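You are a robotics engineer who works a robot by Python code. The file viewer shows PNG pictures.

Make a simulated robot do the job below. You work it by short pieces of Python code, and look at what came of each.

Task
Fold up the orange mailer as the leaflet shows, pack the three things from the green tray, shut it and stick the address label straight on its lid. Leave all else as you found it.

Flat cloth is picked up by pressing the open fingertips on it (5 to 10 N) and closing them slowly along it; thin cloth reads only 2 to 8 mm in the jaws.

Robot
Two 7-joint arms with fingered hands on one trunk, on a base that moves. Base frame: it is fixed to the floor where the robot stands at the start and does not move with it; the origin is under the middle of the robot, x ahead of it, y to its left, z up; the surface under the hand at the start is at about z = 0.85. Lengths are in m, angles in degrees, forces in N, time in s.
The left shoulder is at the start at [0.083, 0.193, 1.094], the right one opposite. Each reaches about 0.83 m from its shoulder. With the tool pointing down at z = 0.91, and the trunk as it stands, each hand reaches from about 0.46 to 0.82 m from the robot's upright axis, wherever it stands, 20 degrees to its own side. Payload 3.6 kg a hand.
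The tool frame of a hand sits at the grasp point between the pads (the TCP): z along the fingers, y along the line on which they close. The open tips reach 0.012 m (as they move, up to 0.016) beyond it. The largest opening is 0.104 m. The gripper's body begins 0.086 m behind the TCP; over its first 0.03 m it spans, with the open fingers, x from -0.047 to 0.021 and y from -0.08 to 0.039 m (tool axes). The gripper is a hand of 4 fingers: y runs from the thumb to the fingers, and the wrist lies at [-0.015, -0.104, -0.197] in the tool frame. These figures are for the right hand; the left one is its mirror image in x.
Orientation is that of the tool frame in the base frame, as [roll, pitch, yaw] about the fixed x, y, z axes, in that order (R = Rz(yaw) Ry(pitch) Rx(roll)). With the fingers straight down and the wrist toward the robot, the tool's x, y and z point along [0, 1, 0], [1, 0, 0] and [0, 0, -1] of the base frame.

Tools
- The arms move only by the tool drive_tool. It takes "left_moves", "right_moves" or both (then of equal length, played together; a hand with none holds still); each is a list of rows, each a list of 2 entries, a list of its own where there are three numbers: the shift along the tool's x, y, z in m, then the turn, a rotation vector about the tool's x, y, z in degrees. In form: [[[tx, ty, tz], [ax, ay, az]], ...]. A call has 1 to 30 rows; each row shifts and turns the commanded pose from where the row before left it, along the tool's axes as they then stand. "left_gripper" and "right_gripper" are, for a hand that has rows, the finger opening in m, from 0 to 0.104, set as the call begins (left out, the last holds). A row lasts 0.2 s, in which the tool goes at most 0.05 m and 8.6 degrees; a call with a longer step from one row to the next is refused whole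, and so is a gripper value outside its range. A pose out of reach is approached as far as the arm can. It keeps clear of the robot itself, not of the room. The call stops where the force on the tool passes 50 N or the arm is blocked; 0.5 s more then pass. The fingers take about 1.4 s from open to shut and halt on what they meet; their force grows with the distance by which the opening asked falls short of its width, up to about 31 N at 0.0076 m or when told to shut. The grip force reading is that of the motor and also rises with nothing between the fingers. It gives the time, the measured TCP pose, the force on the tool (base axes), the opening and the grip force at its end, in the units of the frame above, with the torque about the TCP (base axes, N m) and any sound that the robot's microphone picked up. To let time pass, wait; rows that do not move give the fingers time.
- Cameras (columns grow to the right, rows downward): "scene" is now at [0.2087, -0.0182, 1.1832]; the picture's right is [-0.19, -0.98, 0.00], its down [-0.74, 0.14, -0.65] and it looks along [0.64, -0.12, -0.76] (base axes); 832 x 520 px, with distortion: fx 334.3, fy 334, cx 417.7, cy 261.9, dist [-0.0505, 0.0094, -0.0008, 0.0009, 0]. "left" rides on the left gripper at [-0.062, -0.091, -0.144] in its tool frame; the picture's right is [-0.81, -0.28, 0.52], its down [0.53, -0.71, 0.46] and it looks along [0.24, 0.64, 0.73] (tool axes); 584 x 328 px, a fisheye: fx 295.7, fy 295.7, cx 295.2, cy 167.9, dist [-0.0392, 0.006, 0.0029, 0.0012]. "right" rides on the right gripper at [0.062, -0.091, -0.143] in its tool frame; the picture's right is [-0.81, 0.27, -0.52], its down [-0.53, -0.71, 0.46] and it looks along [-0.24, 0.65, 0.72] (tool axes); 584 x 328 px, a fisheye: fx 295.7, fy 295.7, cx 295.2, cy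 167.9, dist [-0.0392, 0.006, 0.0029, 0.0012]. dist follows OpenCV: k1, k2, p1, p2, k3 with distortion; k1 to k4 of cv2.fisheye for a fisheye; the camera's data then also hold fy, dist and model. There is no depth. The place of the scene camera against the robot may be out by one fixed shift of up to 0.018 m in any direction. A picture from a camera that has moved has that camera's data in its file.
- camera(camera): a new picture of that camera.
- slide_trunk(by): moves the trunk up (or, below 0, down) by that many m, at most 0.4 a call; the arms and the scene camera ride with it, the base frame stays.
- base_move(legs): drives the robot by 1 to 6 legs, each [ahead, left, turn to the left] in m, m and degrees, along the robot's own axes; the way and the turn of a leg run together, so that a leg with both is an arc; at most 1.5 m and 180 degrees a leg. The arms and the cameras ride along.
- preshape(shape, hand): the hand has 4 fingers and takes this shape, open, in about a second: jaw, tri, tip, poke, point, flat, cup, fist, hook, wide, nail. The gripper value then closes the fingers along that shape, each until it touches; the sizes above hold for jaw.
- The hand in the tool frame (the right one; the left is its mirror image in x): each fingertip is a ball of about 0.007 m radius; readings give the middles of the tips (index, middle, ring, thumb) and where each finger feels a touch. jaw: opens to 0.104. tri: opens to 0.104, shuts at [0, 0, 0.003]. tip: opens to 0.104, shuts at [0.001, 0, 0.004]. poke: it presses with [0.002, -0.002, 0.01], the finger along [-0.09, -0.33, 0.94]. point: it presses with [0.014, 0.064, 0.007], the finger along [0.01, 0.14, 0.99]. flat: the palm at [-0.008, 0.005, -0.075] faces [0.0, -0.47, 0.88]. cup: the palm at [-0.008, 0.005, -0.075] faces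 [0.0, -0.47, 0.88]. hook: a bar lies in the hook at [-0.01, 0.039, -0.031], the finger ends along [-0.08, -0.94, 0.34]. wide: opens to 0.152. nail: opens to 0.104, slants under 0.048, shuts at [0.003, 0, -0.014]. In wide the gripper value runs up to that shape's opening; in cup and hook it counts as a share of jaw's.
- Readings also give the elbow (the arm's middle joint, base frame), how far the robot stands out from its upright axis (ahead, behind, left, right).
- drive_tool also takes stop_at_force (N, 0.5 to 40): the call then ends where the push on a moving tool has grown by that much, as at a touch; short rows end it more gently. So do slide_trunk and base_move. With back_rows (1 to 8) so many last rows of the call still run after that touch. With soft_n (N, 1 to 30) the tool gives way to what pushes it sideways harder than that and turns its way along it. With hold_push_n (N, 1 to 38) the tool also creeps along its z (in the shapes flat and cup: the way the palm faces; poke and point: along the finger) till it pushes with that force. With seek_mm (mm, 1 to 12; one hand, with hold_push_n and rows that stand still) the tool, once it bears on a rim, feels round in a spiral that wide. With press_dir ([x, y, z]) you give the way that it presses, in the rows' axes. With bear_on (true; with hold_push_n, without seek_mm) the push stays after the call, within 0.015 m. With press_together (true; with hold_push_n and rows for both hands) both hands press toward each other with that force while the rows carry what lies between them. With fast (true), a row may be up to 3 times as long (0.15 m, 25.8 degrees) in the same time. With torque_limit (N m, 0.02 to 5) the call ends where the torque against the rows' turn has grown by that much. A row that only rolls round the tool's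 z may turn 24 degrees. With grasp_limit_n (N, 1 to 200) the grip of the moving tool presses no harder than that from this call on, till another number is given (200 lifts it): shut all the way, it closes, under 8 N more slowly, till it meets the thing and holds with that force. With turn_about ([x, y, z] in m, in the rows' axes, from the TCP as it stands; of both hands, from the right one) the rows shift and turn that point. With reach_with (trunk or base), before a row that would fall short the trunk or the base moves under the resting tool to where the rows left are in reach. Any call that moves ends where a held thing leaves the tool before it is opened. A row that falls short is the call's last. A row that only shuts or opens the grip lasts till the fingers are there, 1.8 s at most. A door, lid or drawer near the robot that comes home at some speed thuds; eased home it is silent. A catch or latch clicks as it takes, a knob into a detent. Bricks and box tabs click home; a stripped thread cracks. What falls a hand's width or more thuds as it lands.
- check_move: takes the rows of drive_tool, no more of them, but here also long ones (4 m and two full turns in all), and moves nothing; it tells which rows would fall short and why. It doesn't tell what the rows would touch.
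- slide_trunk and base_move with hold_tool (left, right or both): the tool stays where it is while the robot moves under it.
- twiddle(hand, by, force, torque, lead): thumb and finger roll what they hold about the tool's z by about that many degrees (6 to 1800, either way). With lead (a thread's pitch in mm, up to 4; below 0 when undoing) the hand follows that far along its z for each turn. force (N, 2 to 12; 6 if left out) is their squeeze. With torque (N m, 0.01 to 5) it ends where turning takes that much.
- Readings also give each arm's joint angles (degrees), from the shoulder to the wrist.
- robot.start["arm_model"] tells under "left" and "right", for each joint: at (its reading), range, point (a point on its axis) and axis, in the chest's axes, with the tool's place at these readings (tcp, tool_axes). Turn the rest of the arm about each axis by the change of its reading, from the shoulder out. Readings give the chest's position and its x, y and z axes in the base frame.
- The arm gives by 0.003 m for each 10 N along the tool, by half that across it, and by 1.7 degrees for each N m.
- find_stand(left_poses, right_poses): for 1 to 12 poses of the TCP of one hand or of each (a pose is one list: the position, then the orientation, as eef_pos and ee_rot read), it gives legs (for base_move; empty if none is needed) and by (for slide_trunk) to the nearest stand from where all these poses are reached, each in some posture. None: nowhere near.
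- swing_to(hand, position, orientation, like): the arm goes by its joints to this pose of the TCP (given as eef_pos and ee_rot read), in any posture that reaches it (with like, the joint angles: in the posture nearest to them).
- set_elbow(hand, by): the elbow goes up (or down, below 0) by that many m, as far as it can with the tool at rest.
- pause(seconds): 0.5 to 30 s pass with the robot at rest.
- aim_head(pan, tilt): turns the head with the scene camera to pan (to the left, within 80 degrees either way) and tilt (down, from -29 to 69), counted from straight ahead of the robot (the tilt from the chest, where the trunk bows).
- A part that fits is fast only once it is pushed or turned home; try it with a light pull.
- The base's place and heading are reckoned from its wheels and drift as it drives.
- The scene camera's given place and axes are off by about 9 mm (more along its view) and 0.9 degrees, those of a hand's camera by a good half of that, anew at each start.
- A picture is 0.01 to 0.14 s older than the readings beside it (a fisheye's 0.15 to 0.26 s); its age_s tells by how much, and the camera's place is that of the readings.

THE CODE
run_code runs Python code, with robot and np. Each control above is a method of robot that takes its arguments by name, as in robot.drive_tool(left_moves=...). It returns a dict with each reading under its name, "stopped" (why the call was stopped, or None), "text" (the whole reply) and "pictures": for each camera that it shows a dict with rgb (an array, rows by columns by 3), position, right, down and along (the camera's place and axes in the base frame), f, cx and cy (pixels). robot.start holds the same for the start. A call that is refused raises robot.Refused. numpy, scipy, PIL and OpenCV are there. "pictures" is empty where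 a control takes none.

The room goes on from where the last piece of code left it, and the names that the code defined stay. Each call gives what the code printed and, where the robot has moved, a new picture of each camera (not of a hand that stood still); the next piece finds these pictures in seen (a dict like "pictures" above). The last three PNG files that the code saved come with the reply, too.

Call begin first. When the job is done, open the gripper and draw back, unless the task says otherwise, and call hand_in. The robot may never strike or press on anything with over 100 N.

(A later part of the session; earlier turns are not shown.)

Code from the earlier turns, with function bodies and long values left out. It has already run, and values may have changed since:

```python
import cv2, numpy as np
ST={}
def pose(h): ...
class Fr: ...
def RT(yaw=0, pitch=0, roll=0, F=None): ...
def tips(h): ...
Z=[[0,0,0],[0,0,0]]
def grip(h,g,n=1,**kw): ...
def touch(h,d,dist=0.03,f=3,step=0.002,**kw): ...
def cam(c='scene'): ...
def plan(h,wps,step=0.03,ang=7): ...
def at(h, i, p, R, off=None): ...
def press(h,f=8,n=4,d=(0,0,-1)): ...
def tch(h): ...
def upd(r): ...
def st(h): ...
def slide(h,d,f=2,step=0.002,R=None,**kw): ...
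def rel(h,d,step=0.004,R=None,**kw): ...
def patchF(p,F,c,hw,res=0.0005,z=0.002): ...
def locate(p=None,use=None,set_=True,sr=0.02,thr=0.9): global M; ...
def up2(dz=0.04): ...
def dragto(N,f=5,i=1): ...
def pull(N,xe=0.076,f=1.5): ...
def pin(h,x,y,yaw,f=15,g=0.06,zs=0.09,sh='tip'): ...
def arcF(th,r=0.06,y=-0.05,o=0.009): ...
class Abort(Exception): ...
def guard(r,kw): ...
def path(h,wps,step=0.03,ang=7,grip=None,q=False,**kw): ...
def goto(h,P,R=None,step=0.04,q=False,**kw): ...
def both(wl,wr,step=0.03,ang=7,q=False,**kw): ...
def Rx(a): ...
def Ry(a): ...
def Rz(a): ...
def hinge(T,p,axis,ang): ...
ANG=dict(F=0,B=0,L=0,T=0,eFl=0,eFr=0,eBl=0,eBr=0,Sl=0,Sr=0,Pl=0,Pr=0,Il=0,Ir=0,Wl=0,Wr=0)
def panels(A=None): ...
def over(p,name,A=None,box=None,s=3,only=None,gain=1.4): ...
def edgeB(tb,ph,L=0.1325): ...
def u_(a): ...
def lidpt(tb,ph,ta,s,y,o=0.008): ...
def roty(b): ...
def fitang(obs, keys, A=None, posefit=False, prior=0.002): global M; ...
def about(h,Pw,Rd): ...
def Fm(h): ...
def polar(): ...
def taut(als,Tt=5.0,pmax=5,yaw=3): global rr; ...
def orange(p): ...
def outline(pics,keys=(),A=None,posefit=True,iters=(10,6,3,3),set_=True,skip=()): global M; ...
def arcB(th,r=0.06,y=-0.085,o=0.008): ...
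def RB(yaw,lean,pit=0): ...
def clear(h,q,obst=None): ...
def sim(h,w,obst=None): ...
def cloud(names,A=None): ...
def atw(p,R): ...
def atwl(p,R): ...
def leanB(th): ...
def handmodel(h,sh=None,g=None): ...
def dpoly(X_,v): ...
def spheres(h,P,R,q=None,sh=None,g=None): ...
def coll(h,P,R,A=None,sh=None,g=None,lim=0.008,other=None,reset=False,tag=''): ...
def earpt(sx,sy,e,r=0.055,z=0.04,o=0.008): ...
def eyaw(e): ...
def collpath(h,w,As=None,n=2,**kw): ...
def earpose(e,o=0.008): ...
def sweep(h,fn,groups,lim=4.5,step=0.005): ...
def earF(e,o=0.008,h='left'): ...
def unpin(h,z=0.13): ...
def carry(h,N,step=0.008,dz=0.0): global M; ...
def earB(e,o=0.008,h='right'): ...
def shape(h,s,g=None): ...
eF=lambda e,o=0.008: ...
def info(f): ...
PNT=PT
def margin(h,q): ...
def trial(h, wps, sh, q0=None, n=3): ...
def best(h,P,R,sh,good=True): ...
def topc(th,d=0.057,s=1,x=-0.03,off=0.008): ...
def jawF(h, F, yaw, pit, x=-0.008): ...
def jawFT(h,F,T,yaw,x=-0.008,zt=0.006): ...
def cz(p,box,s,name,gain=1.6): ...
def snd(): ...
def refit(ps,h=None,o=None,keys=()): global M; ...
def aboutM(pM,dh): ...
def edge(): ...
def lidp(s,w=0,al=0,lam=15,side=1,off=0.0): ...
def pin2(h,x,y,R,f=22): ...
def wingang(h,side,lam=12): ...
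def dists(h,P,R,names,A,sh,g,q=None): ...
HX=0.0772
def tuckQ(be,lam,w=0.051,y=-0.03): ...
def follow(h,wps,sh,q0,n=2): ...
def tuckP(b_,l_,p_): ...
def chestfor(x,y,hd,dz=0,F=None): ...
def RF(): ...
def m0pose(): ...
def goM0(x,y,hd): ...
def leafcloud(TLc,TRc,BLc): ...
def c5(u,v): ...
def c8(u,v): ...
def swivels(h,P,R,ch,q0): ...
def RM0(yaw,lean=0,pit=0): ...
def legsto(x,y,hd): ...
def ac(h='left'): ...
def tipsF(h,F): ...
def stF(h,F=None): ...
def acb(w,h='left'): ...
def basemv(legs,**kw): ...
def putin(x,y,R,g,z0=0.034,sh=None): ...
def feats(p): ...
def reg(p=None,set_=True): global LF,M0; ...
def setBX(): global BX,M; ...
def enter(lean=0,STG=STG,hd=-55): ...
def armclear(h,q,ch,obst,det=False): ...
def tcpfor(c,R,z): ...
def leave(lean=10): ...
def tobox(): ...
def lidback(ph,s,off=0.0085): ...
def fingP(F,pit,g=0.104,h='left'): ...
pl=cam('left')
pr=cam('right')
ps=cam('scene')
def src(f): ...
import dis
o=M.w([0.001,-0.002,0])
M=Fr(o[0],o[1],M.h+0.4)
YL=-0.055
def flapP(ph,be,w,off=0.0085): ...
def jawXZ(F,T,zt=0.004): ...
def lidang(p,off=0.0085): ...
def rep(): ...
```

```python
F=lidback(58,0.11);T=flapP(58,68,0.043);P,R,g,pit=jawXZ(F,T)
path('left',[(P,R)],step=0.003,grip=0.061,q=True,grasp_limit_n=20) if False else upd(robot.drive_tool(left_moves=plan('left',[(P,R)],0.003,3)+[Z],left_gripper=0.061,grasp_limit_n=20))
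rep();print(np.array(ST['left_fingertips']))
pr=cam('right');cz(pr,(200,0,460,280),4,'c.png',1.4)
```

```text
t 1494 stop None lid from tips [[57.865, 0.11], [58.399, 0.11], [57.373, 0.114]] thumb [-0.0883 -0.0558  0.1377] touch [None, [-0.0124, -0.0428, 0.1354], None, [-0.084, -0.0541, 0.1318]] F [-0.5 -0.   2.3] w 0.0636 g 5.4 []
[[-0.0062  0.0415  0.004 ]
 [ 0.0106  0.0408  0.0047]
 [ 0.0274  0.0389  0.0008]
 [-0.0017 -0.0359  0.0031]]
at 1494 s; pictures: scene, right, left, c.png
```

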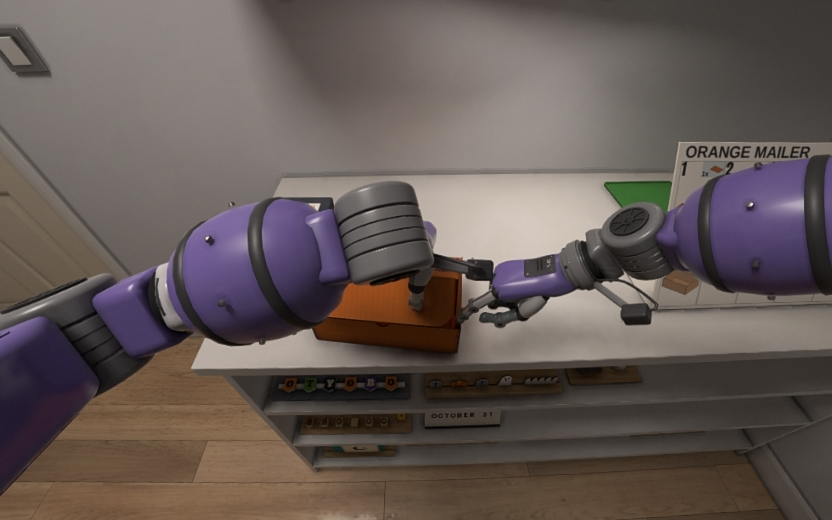

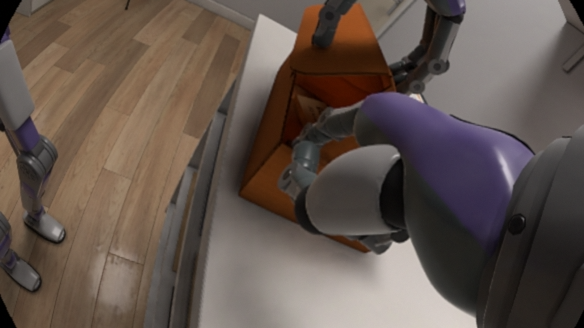

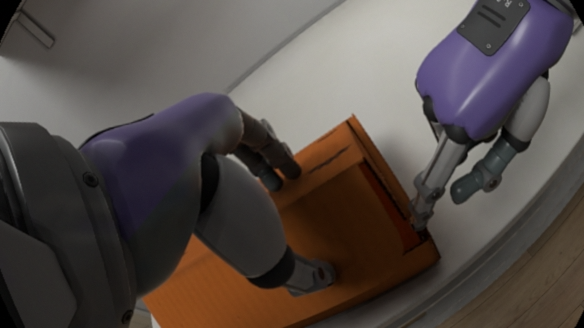

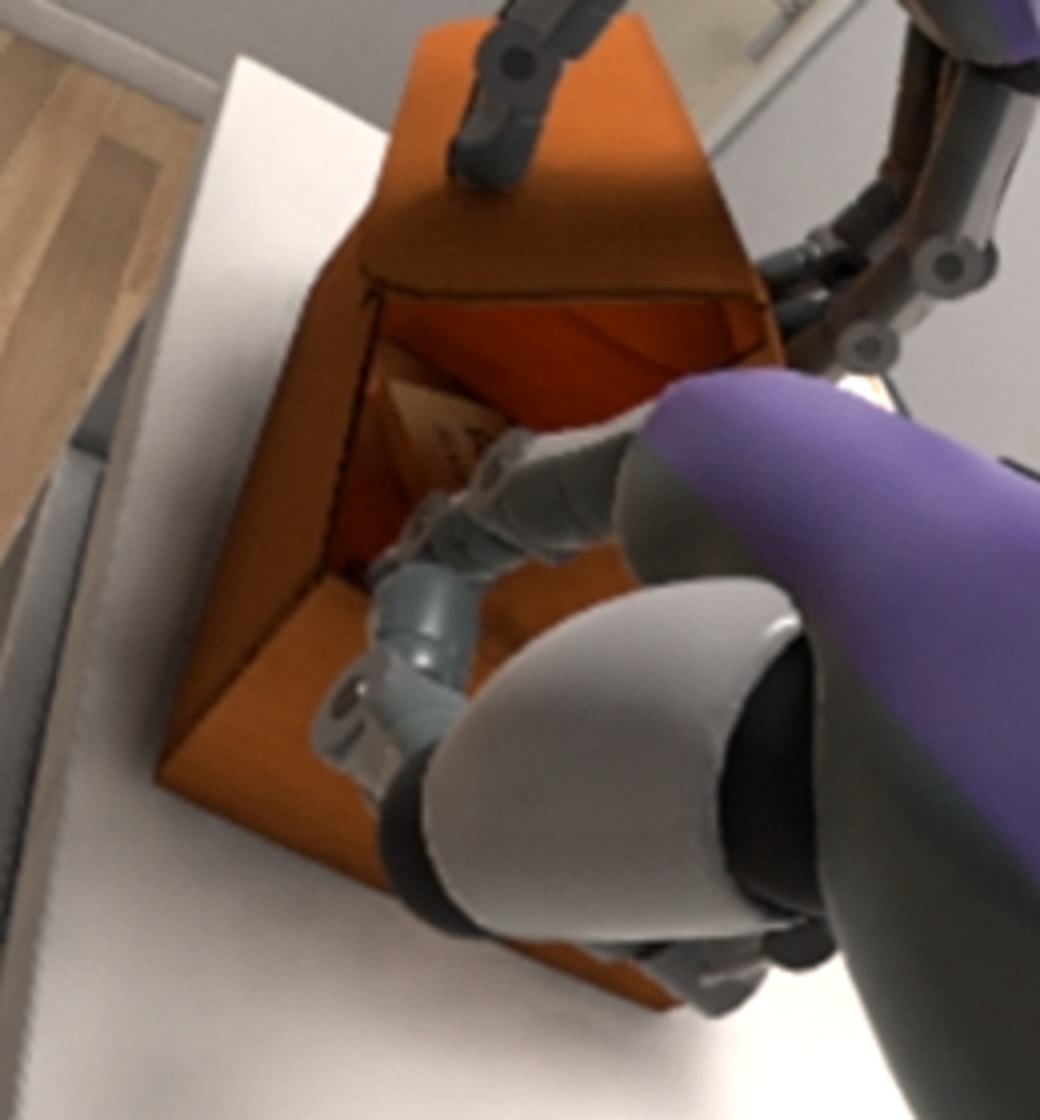

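```python
def flapang(ph,T,off=0.0085):
    q=tuckQ(0,-ph,0,YL); d=np.array(T)-q; r=np.hypot(d[0],d[2])
    f=np.degrees(np.arctan2(-d[0],d[2]))+np.degrees(np.arcsin(off/r))
    return f-ph,np.sqrt(r*r-off*off)
def rep2():
    rep(); t=tips('left'); ph=max(lidang(x)[0] for x in t[:3]); be,w=flapang(ph,t[3]); print('  ph %.1f be %.1f w %.3f edge'%(ph,be,w),tuckQ(be,-ph,0.067).round(4))
    return ph,be
rep2()
for ph,be,w,s,gc in [(58.5,80,0.044,0.11,0.057),(59,91,0.046,0.109,None)]:
    F=lidback(ph,s);T=flapP(ph,be,w);P,R,g,pit=jawXZ(F,T)
    coll('left',P,R,A={**ANG,'L':ph,'T':be},g=g,other=pose('right'),reset=True)
    kw={} if gc is None else {'left_gripper':gc}
    upd(robot.drive_tool(left_moves=plan('left',[(P,R)],0.003,1.5)+[Z],**kw))
    print(g,pit);ph,be=rep2()
pr=cam('right');over(pr,'c.png',A={**ANG,'L':ph,'T':be},box=(200,0,460,280),s=4,only=['T','F','L'])
```

```text
t 1494 stop None lid from tips [[57.865, 0.11], [58.399, 0.11], [57.373, 0.114]] thumb [-0.0883 -0.0558  0.1377] touch [None, [-0.0124, -0.0428, 0.1354], None, [-0.084, -0.0541, 0.1318]] F [-0.5 -0.   2.3] w 0.0636 g 5.4 []
  ph 58.4 be 66.8 w 0.041 edge [-0.1045 -0.03    0.116 ]
 ikerr 0.000 lim j4 21 | L:index2 0,middle -0,ring 3 ; T:thumb2 0
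0.05957836230154333 10.969913867887026
t 1495 stop None lid from tips [[58.769, 0.111], [60.327, 0.115], [57.572, 0.112]] thumb [-0.0814 -0.0571  0.1297] touch [None, [-0.018, -0.0433, 0.1326], None, [-0.075, -0.0556, 0.1251]] F [-0.8  1.3  0.7] w 0.0519 g 0.8 []
  ph 60.3 be 78.6 w 0.035 edge [-0.0962 -0.03    0.0997]
 ikerr 0.000 lim j4 20 | L:index2 0,middle -0,ring 2 ; T:thumb2 0
0.05752981695385441 17.882607981932892
t 1496 stop stopped in row 3 (left hand): the held thing left the tool; the commanded pose is now the measured one lid from tips [[59.939, 0.11], [59.825, 0.11], [58.125, 0.112]] thumb [-0.0854 -0.0541  0.1248] touch [None, None, None, [-0.0806, -0.0545, 0.1211]] F [-0.8 -0.5  1. ] w 0.0577 g 0.0 []
  ph 59.9 be 79.6 w 0.042 edge [-0.0953 -0.03    0.1002]
box (200, 0, 460, 280) scale 4
at 1496 s; pictures: scene, right, left, c.png
```

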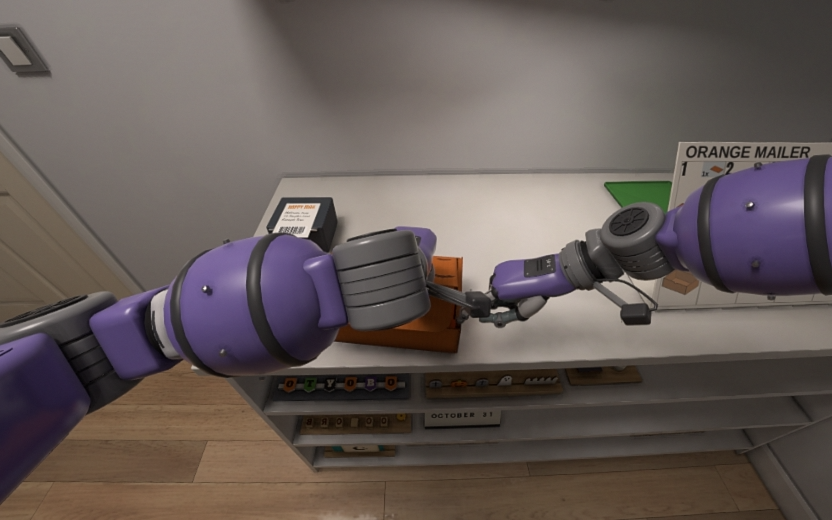

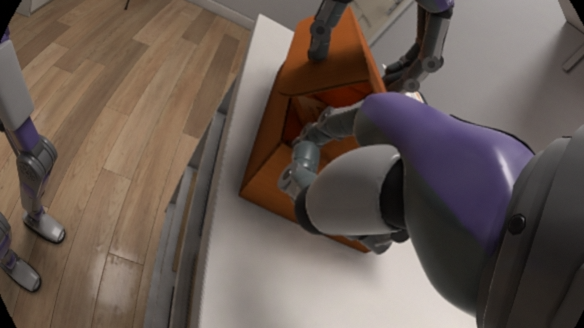

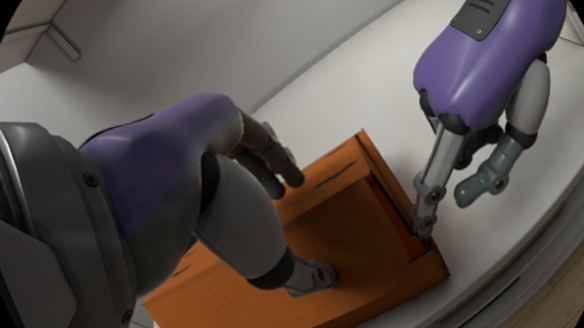

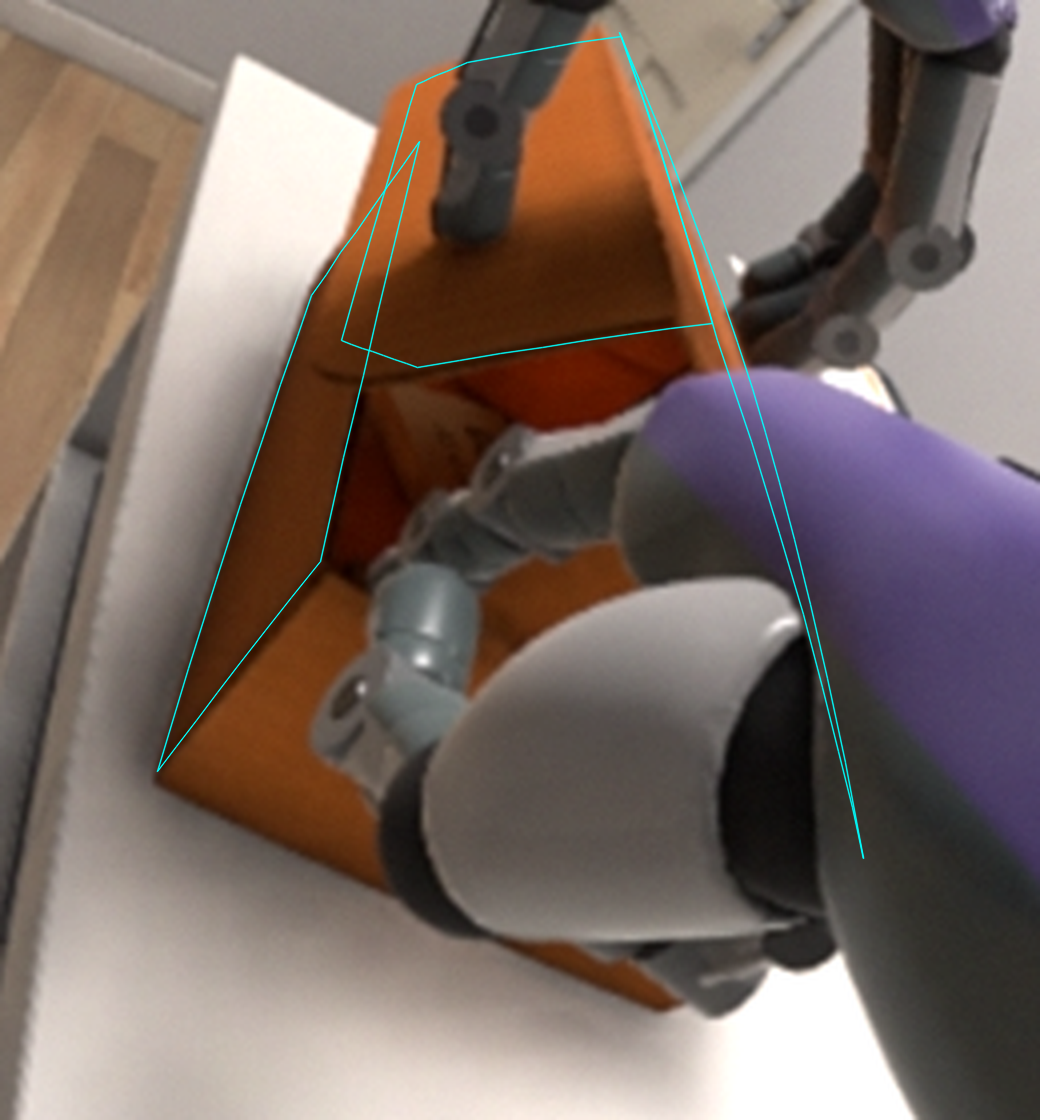

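```python
t=tips('left')
ims=[]
for ph in (61,63):
    be,w=flapang(ph,t[3]); print(ph,be,w)
    over(pr,'c%d.png'%ph,A={**ANG,'L':ph,'T':be},box=(260,0,400,150),s=6,only=['T','F','L'])
pl=cam('left'); over(pl,'b.png',A={**ANG,'L':62,'T':flapang(62,t[3])[0]},box=(200,110,470,328),s=4,only=['T','F','L','Sr'],gain=2)
```

```text
61 77.73316109663534 0.03927587571256951
box (260, 0, 400, 150) scale 6
63 73.74383758460831 0.03452973217098658
box (260, 0, 400, 150) scale 6
box (200, 110, 470, 328) scale 4
at 1496 s; pictures: c61.png, c63.png, b.png
```

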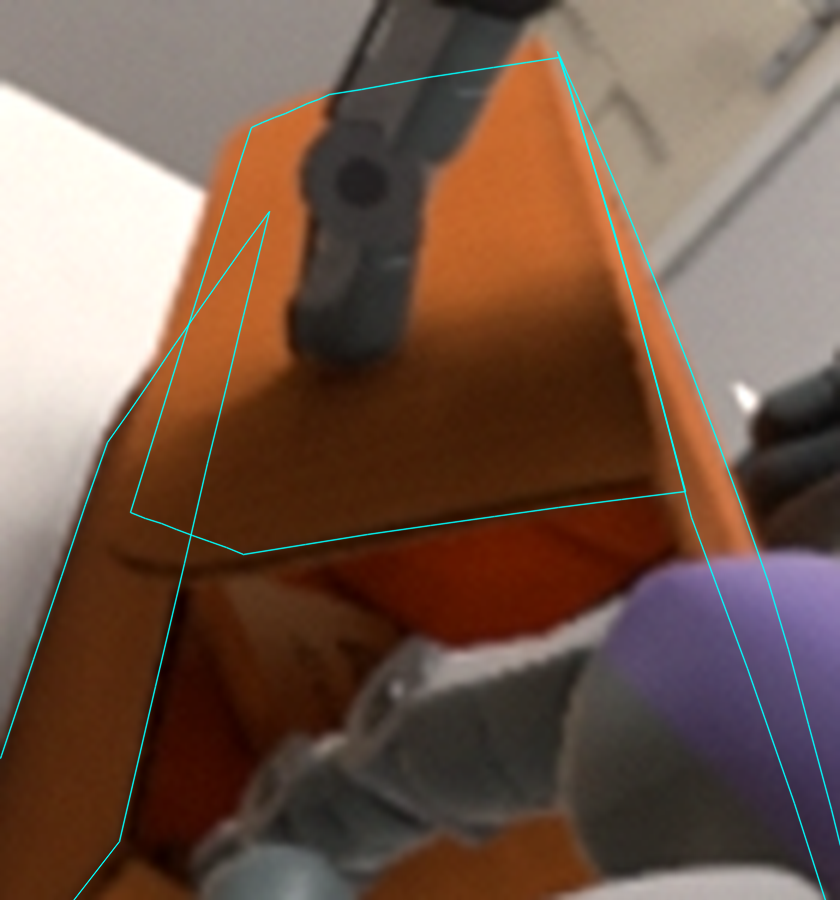

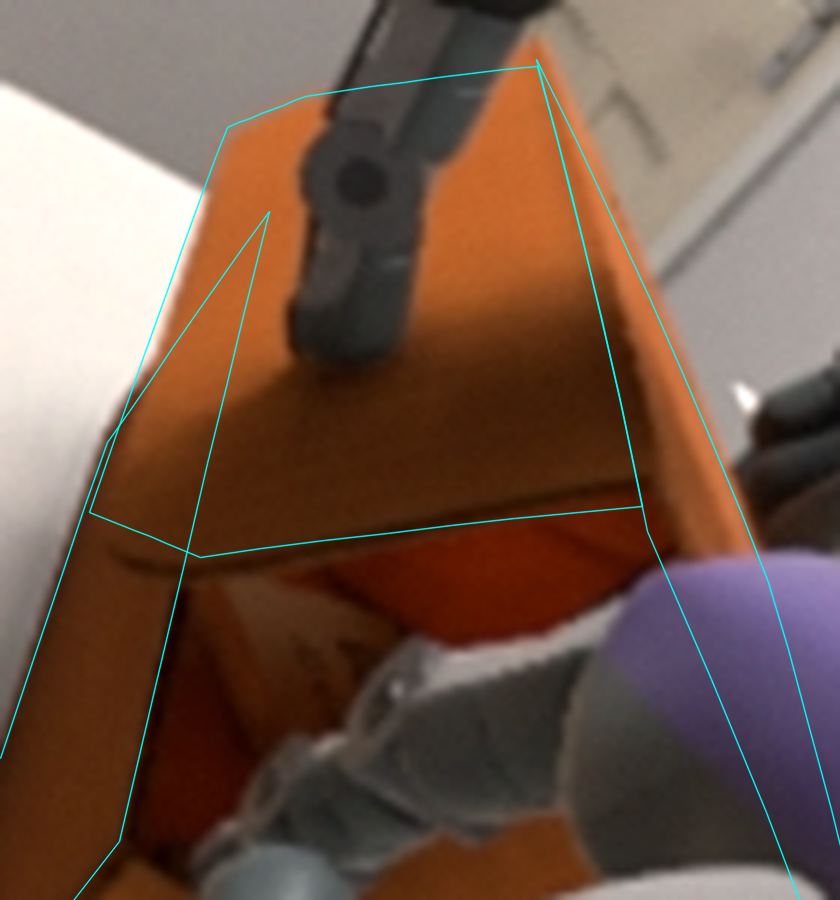

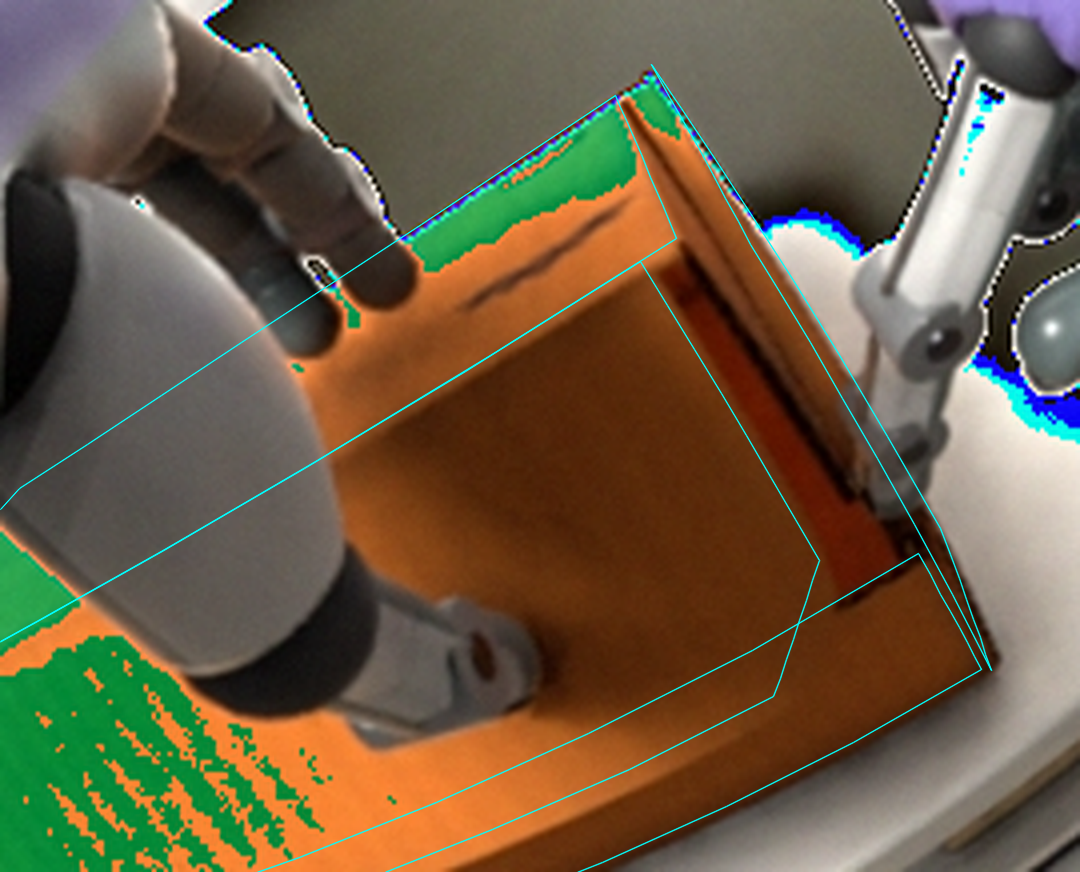

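```python
def thumbto(T,phF=58.5,step=0.002,pit=None):
    ft=np.array(ST['left_fingertips'])
    g=0.057
    tt=np.array([0,-g/2-0.0075,0.0035]); tf=np.array([0,g/2+0.0075,0.004])
    if pit is None:
        best_=None
        for pi_ in np.arange(0,55,0.25):
            R=RT(0,pi_); P=M.w(T)-R.apply(tt); a=lidang(M.l(P+R.apply(tf)))[0]
            if best_ is None or abs(a-phF)<best_[0]: best_=(abs(a-phF),pi_)
        pit=best_[1]
    R=RT(0,pit); P=M.w(T)-R.apply(tt)
    for k in range(3):
        upd(robot.drive_tool(left_moves=plan('left',[(P,R)],step,1.5)))
        if not ST['stopped']: break
        print(ST['stopped'])
        if 'held thing' not in ST['stopped']: break
    return pit
print(np.array(ST['left_fingertips']))
for ph,be in [(61,84),(60,92)]:
    T=flapP(ph,be,0.037); print('T',T.round(4),thumbto(T,59)); rep()
pr=cam('right');t=tips('left');be,w=flapang(60,t[3]);print(be,w)
over(pr,'c.png',A={**ANG,'L':60,'T':be},box=(260,0,400,150),s=6,only=['T','F','L'])
```

```text
[[-0.0057  0.0346  0.0041]
 [ 0.0106  0.0353  0.0045]
 [ 0.0269  0.0361  0.0008]
 [ 0.0008 -0.0381  0.0031]]
T [-0.0813 -0.055   0.1233] 13.5
t 1497 stop None lid from tips [[59.361, 0.11], [59.282, 0.109], [57.661, 0.111]] thumb [-0.0847 -0.0542  0.1234] touch [None, None, None, [-0.0796, -0.0548, 0.1208]] F [-1.6 -0.   1.2] w 0.0575 g 0.1 []
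T [-0.0767 -0.055   0.1223] 11.75
t 1498 stop None lid from tips [[60.264, 0.102], [60.118, 0.102], [58.236, 0.104]] thumb [-0.0774 -0.0544  0.1211] touch [None, None, None, [-0.0729, -0.0547, 0.1182]] F [-3.8  0.8  1.4] w 0.059 g 0.0 []
91.94038994857465 0.03846368449940019
box (260, 0, 400, 150) scale 6
at 1498 s; pictures: scene, left, c.png
```

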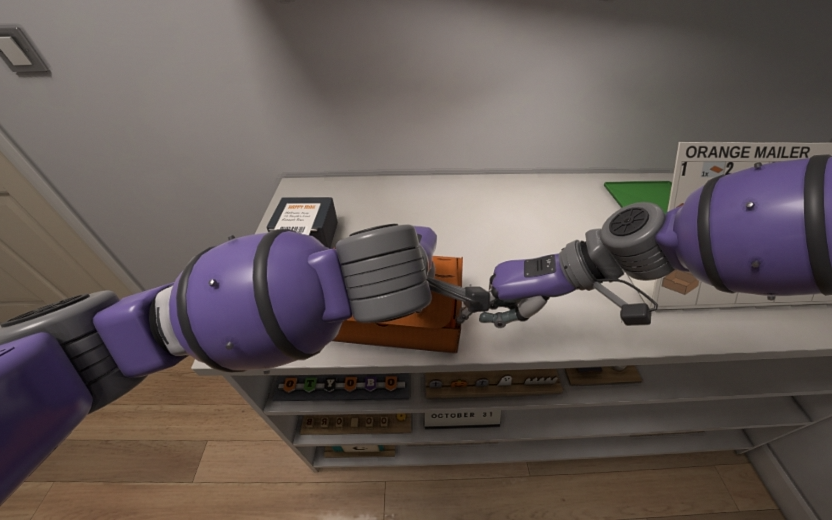

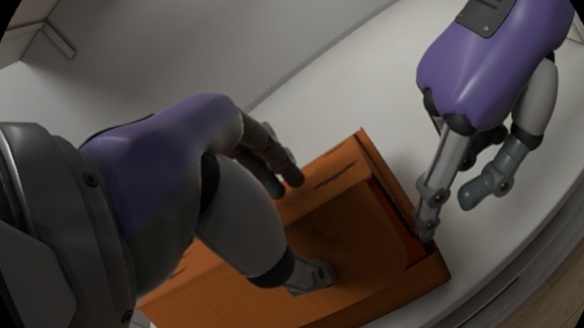

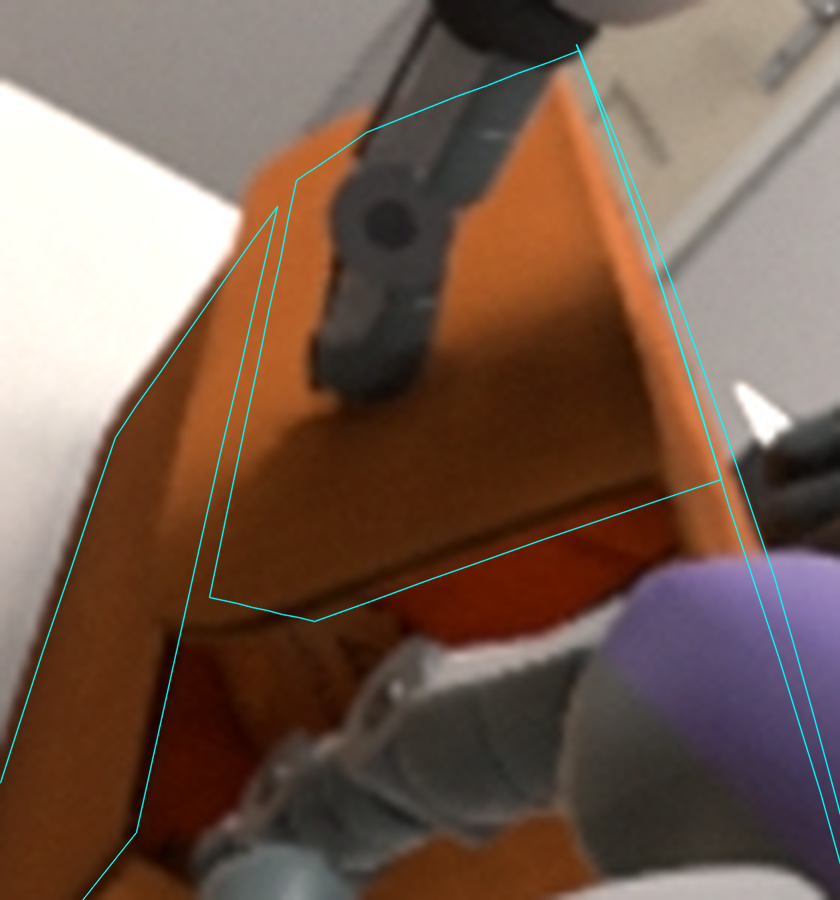

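```python
for ph,be,w,phF in [(61.5,80,0.034,60),(60.5,70,0.034,60),(60,62,0.036,60)]:
    T=flapP(ph,be,w); print('T',T.round(4),thumbto(T,phF,step=0.003)); rep()
for yl in (-0.065,-0.072,-0.08):
    YL=yl
    for ph,be,w,s in [(59.5,64,0.054,0.13),(60,103,0.051,0.103),(68,103,0.04,0.103)]:
        P,R,g,pit=jawXZ(lidback(ph,s),flapP(ph,be,w)); coll('left',P,R,A={**ANG,'L':ph,'T':be},g=g,other=pose('right'),reset=True,tag='%.3f %.0f g%.3f'%(yl,pit,g),lim=0.02)
YL=-0.055
```

```text
T [-0.0816 -0.055   0.1263] 8.75
t 1499 stop None lid from tips [[59.832, 0.109], [59.736, 0.108], [57.953, 0.11]] thumb [-0.0816 -0.0553  0.1294] touch [None, None, None, [-0.0763, -0.0555, 0.1255]] F [0.  0.8 0.6] w 0.0548 g 0.0 []
T [-0.0839 -0.055   0.1343] 3.25
t 1500 stop None lid from tips [[60.081, 0.108], [59.464, 0.107], [58.228, 0.109]] thumb [-0.0839 -0.0547  0.1349] touch [None, [-0.0111, -0.0417, 0.1296], None, [-0.0788, -0.055, 0.1299]] F [-0.5  0.1  1.6] w 0.0569 g 0.1 []
T [-0.0869 -0.055   0.1391] 0.75
t 1501 stop None lid from tips [[60.145, 0.111], [60.027, 0.111], [58.829, 0.113]] thumb [-0.0871 -0.0554  0.1391] touch [None, [-0.0149, -0.0419, 0.1317], None, None] F [ 0.9 -0.6  1.5] w 0.0569 g 0.1 []
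-0.065 16 g0.058 ikerr 0.000 lim j4 16 | L:index 16,index2 -0,middle -0,ring 2 ; T:index 19,index2 12,thumb2 0,middle 12,ring 11
-0.065 25 g0.059 ikerr 0.000 lim j4 21 | L:index 16,index2 0,middle -0,ring 2 ; T:thumb2 1
-0.065 25 g0.052 ikerr 0.000 lim j4 21 | F:thumb2 11 ; L:index 17,index2 0,middle -0,ring 2 ; T:thumb 19,thumb2 1
-0.072 16 g0.058 ikerr 0.000 lim j4 17 | L:index 16,index2 -0,middle -0,ring 2 ; T:index 19,index2 12,thumb2 0,middle 12,ring 11
-0.072 25 g0.059 ikerr 0.000 lim j4 21 | L:index 16,index2 0,middle -0,ring 2 ; T:thumb2 1
-0.072 25 g0.052 ikerr 0.000 lim j4 22 | F:thumb2 11 ; L:index 17,index2 0,middle -0,ring 2 ; T:thumb 19,thumb2 1
-0.080 16 g0.058 ikerr 0.000 lim j6 17 | L:index 16,index2 -0,middle -0,ring 2 ; T:index 19,index2 12,thumb2 0,middle 12,ring 11 ; Wr:index2 18
-0.080 25 g0.059 ikerr 0.000 lim j4 22 | L:index 16,index2 0,middle -0,ring 2 ; T:thumb2 1 ; Wr:index2 18
-0.080 25 g0.052 ikerr 0.000 lim j4 23 | F:thumb2 11 ; L:index 17,index2 0,middle -0,ring 2 ; T:thumb 19,thumb2 1 ; Wr:index2 18
at 1501 s; pictures: scene, left
```

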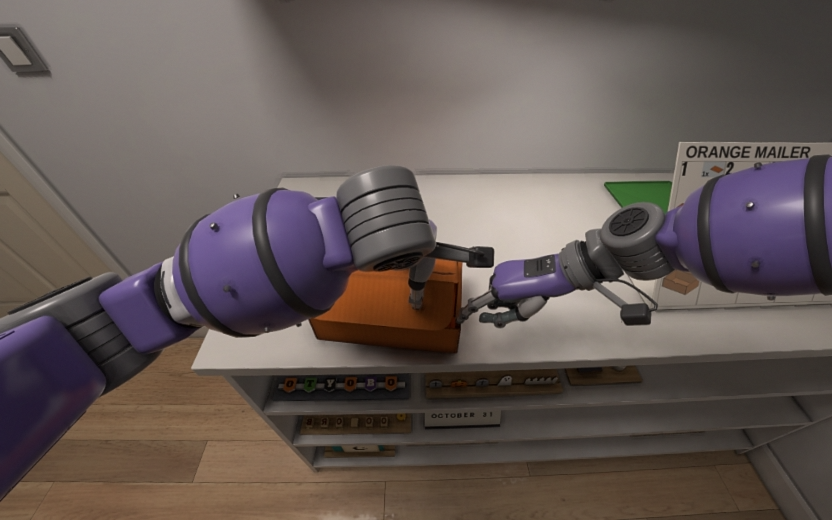

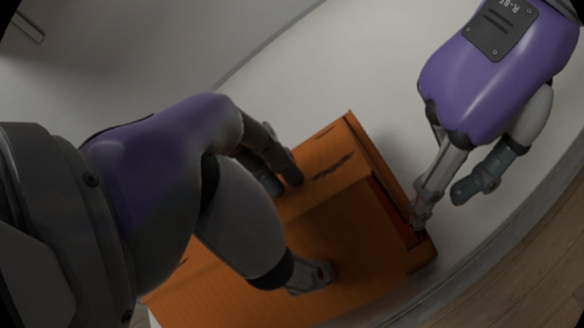

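```python
YL=-0.066
T=flapP(59,63,0.046); thumbto(T,59,step=0.003); rep()
YL=-0.077
T=flapP(58.5,63.5,0.055); thumbto(T,58.5,step=0.003); rep()
for ph,be,w,phF in [(58.5,69,0.055,58.5),(58.5,80,0.0545,58),(58.5,91,0.0535,58)]:
    T=flapP(ph,be,w); print('T',T.round(4),thumbto(T,phF,step=0.003)); rep()
pr=cam('right');t=tips('left');be,w=flapang(59.5,t[3]);print(be,w)
over(pr,'c.png',A={**ANG,'L':59.5,'T':be},box=(250,0,410,170),s=6,only=['T','F','L'])
```

```text
t 1503 stop None lid from tips [[59.028, 0.122], [59.107, 0.121], [57.484, 0.124]] thumb [-0.0943 -0.0652  0.1375] touch [None, [-0.0235, -0.0539, 0.1392], None, None] F [0.1 0.3 1. ] w 0.056 g 0.1 []
t 1505 stop None lid from tips [[58.869, 0.134], [58.939, 0.134], [57.698, 0.136]] thumb [-0.1021 -0.078   0.1336] touch [[-0.0353, -0.0842, 0.1477], [-0.0361, -0.0668, 0.1481], None, None] F [0.5 0.7 0.5] w 0.0569 g 0.0 []
T [-0.0987 -0.077   0.1276] 21.0
t 1506 stop None lid from tips [[58.959, 0.133], [58.998, 0.133], [57.833, 0.135]] thumb [-0.0997 -0.0777  0.128 ] touch [None, None, None, [-0.0964, -0.0768, 0.1223]] F [-0.9 -0.1  0.3] w 0.0566 g 0.1 []
T [-0.0923 -0.077   0.1192] 28.0
t 1507 stop None lid from tips [[58.531, 0.131], [58.495, 0.131], [57.415, 0.133]] thumb [-0.0933 -0.078   0.119 ] touch [None, None, None, [-0.0884, -0.078, 0.1159]] F [-0.4  0.2  0.9] w 0.0564 g 0.1 []
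T [-0.0843 -0.077   0.1126] 30.25
t 1508 stop None lid from tips [[58.401, 0.121], [58.366, 0.121], [57.24, 0.123]] thumb [-0.083  -0.0774  0.112 ] touch [None, None, None, [-0.0781, -0.076, 0.1087]] F [-2.2 -0.6  1.6] w 0.0565 g 0.0 []
91.6442303051731 0.05054550196508644
box (250, 0, 410, 170) scale 6
at 1508 s; pictures: scene, left, c.png
```

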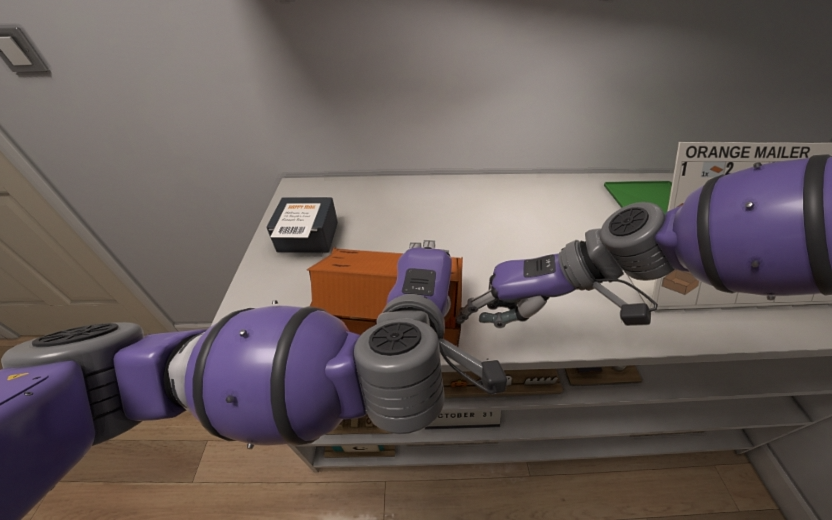

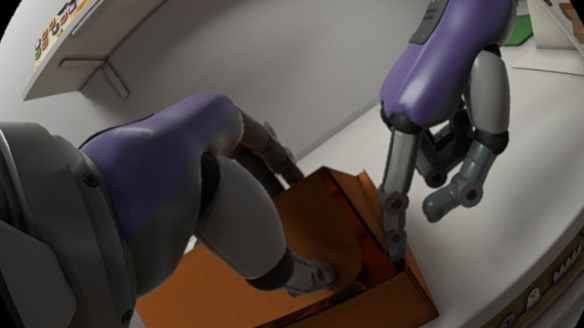

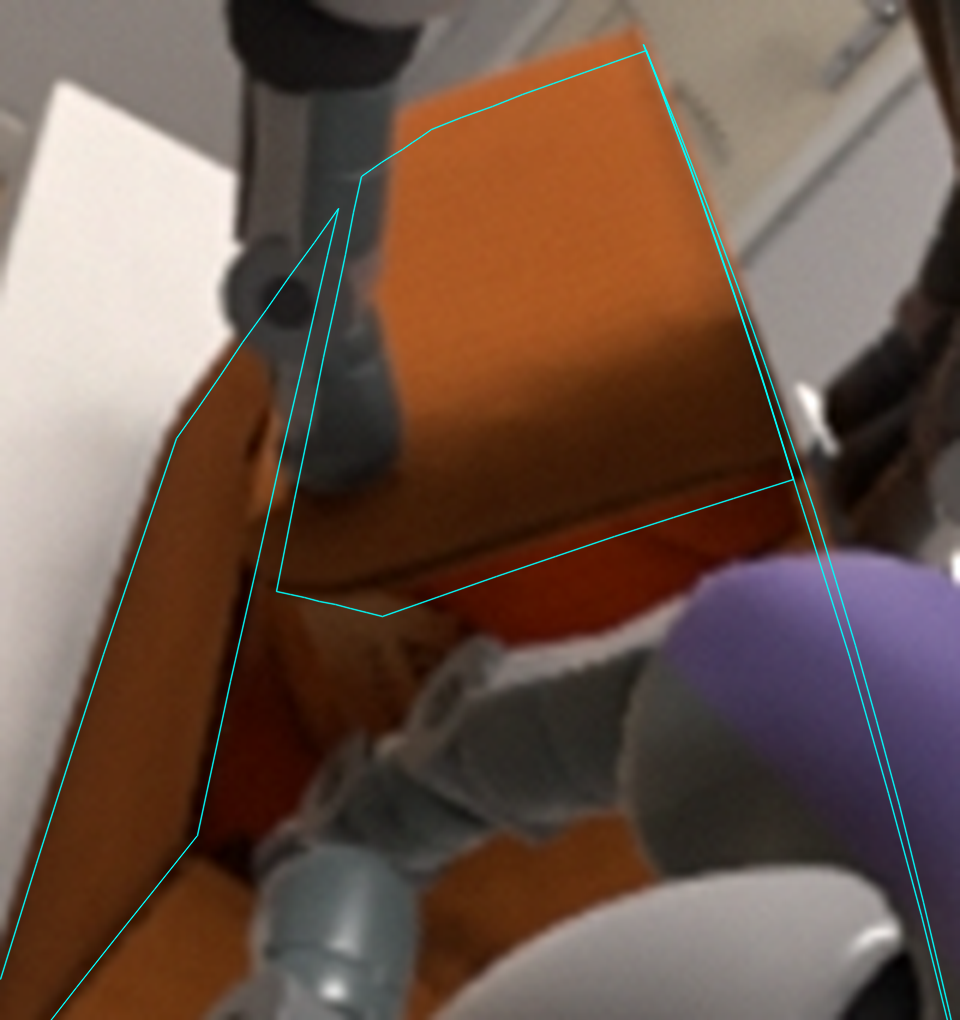

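```python
for ph,be,w,phF in [(59.5,98,0.0505,58.5),(60.5,104,0.05,59.5)]:
    T=flapP(ph,be,w); print('T',T.round(4),thumbto(T,phF,step=0.002)); rep()
pr=cam('right');t=tips('left');be,w=flapang(61,t[3]);print(be,w,tuckQ(be,-61,0.067))
over(pr,'c.png',A={**ANG,'L':61,'T':be},box=(250,0,410,170),s=6,only=['T','F','L'])
ps=cam('scene');over(ps,'a.png',A={**ANG,'L':61,'T':be},box=(290,230,480,370),s=6,only=['T','F','L'])
pl=cam('left');over(pl,'b.png',A={**ANG,'L':61,'T':be},box=(200,140,470,328),s=4,only=['T','F','L','Sr'],gain=2.0)
```

```text
T [-0.0784 -0.077   0.1087] 28.75
t 1509 stop None lid from tips [[58.777, 0.116], [58.759, 0.116], [57.575, 0.118]] thumb [-0.08   -0.077   0.1096] touch [None, None, None, [-0.075, -0.0779, 0.1071]] F [-3.3 -0.5  1.5] w 0.057 g 0.0 []
T [-0.074 -0.077  0.104] 28.75
t 1511 stop None lid from tips [[59.091, 0.107], [59.02, 0.107], [57.689, 0.109]] thumb [-0.0718 -0.0777  0.1034] touch [None, None, None, [-0.067, -0.0782, 0.1038]] F [-2.4 -0.7  2. ] w 0.0587 g 0.1 []
106.58776179402307 0.04830678297246079 [-0.0675 -0.03    0.0833]
box (250, 0, 410, 170) scale 6
box (290, 230, 480, 370) scale 6
box (200, 140, 470, 328) scale 4
at 1511 s; pictures: scene, left, c.png, a.png, b.png
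```

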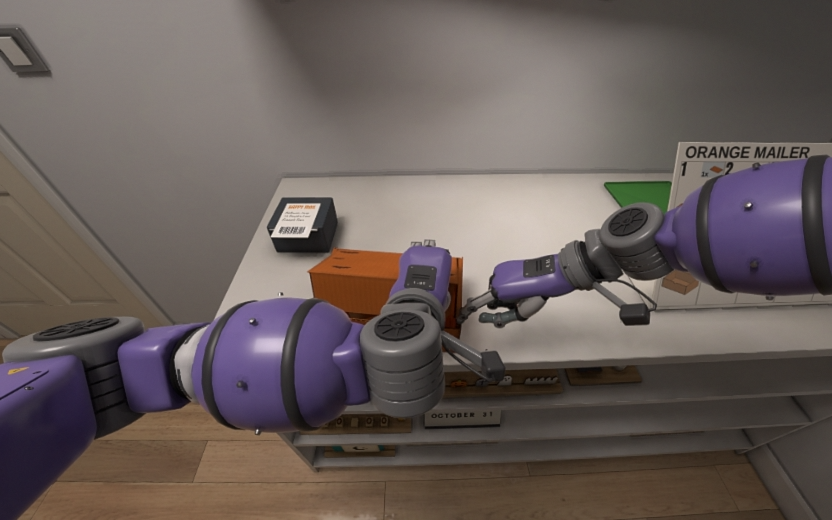

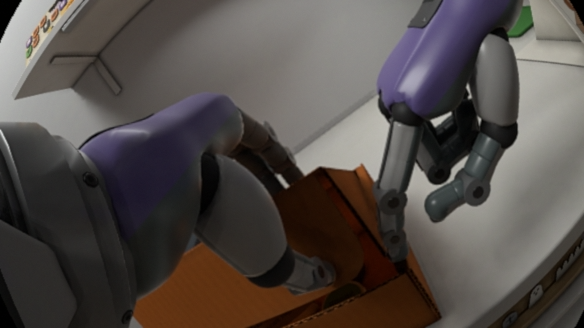

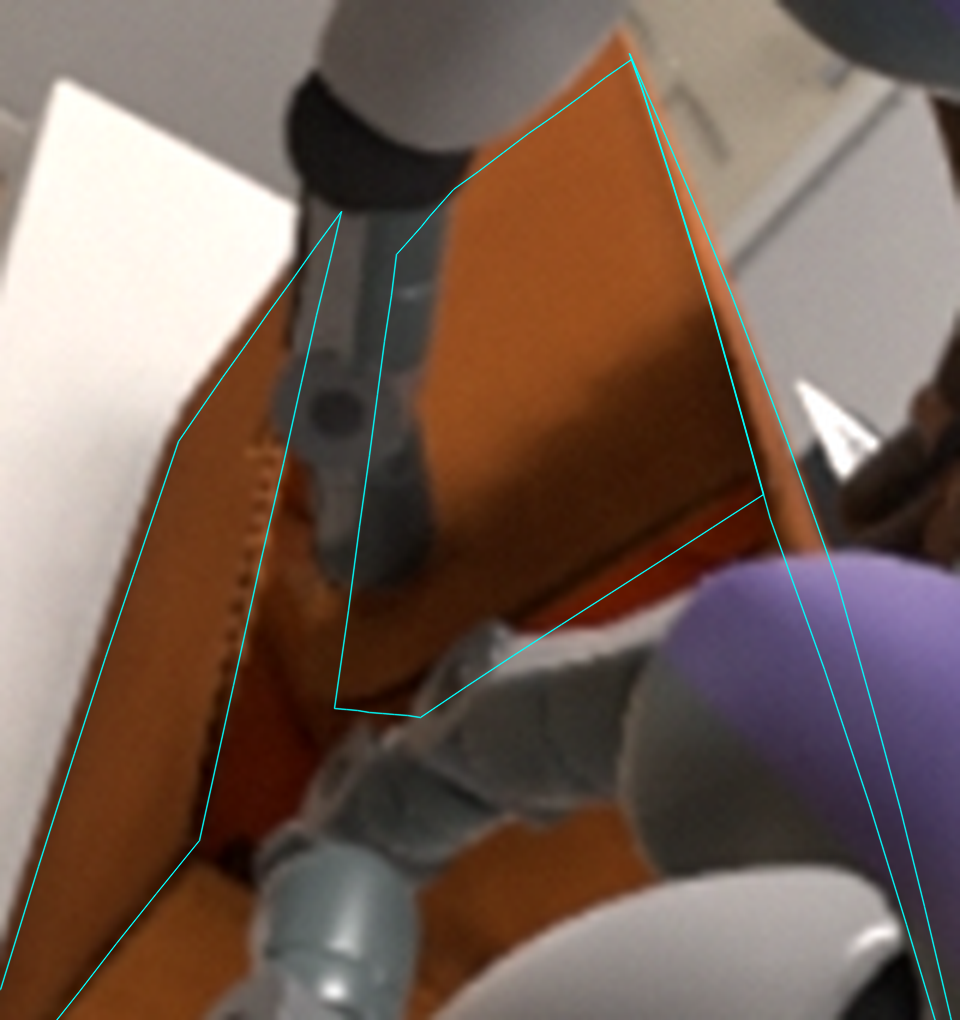

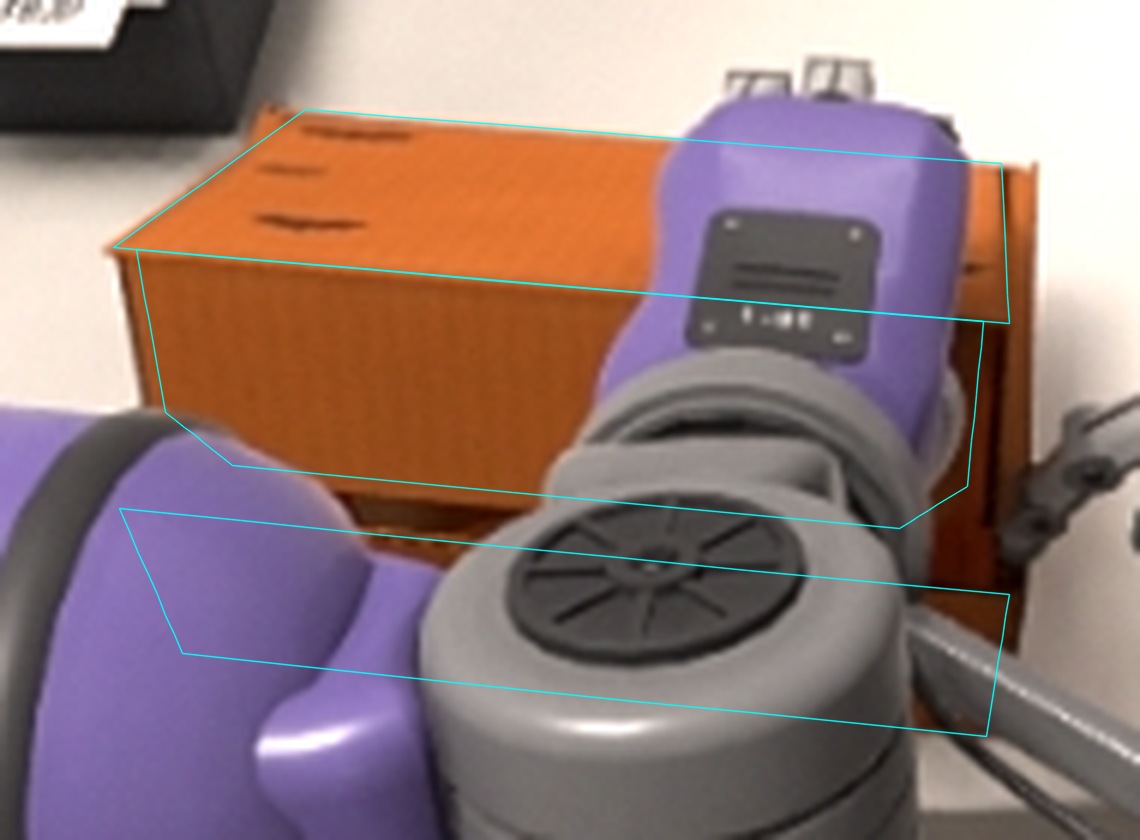

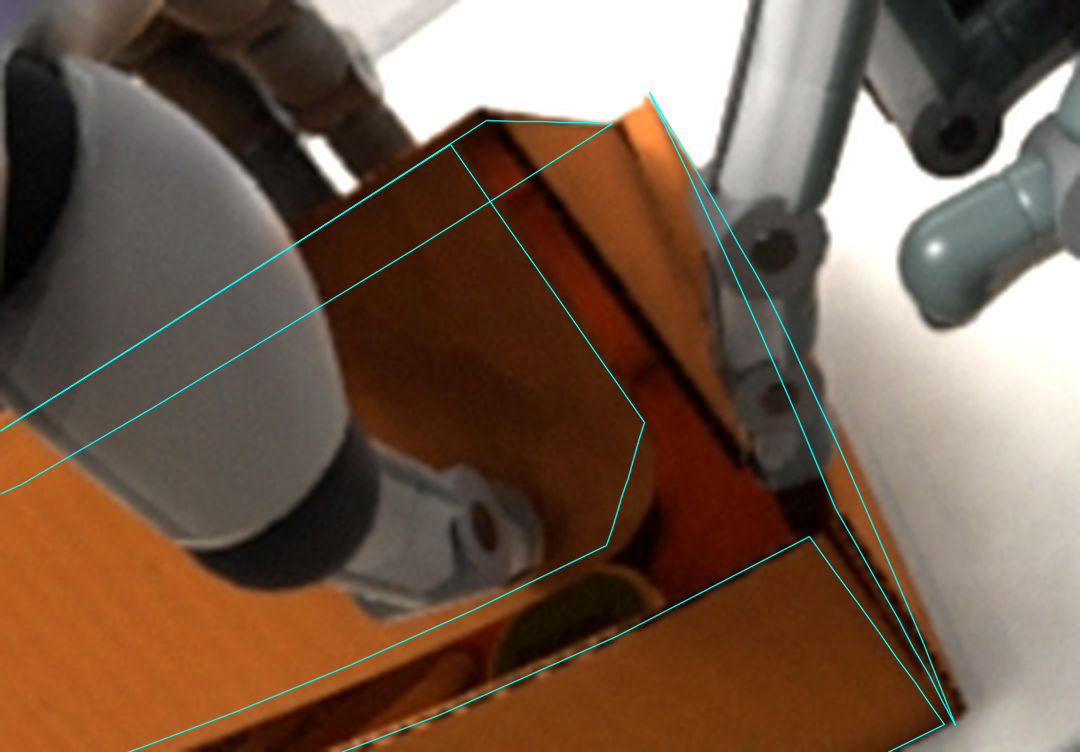

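```python
for ph,be,w,phF in [(64,103,0.048,63.2),(67.5,102,0.047,67.3)]:
    T=flapP(ph,be,w); print('T',T.round(4),thumbto(T,phF,step=0.002)); rep()
pr=cam('right');t=tips('left');be,w=flapang(67.5,t[3]);print(be,w,tuckQ(be,-67.5,0.067))
over(pr,'c.png',A={**ANG,'L':67.5,'T':be},box=(250,0,410,170),s=6,only=['T','F','L'])
pl=cam('left');over(pl,'b.png',A={**ANG,'L':67.5,'T':be},box=(200,140,470,328),s=4,only=['T','F','L','Sr'],gain=2.0)
st('right')
```

```text
T [-0.0758 -0.077   0.097 ] 29.0
t 1512 stop None lid from tips [[63.99, 0.106], [63.996, 0.106], [62.7, 0.108]] thumb [-0.0769 -0.0757  0.0965] touch [[-0.0162, -0.0829, 0.1247], [-0.0174, -0.0651, 0.1248], None, [-0.0721, -0.0763, 0.0946]] F [-1.6 -1.   1.5] w 0.057 g 0.0 []
T [-0.0774 -0.077   0.0889] 29.75
t 1514 stop None lid from tips [[67.508, 0.105], [67.621, 0.104], [66.312, 0.107]] thumb [-0.0786 -0.0769  0.0889] touch [[-0.018, -0.0846, 0.1181], [-0.0189, -0.0672, 0.1193], None, [-0.074, -0.077, 0.0875]] F [-2.8 -0.4  2.2] w 0.0613 g 0.1 []
100.52322362507914 0.047414127590588204 [-0.0744 -0.03    0.068 ]
box (250, 0, 410, 170) scale 6
box (200, 140, 470, 328) scale 4
right tips [[-0.0646, -0.1198, 0.0821], [-0.074, -0.1537, 0.1045]] touch [[-0.0665, -0.1199, 0.079], None, None, None] F [-0.1 -0.6 12.9] w 0.0962 g 0.0 |  []
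at 1514 s; pictures: scene, left, c.png, b.png
```

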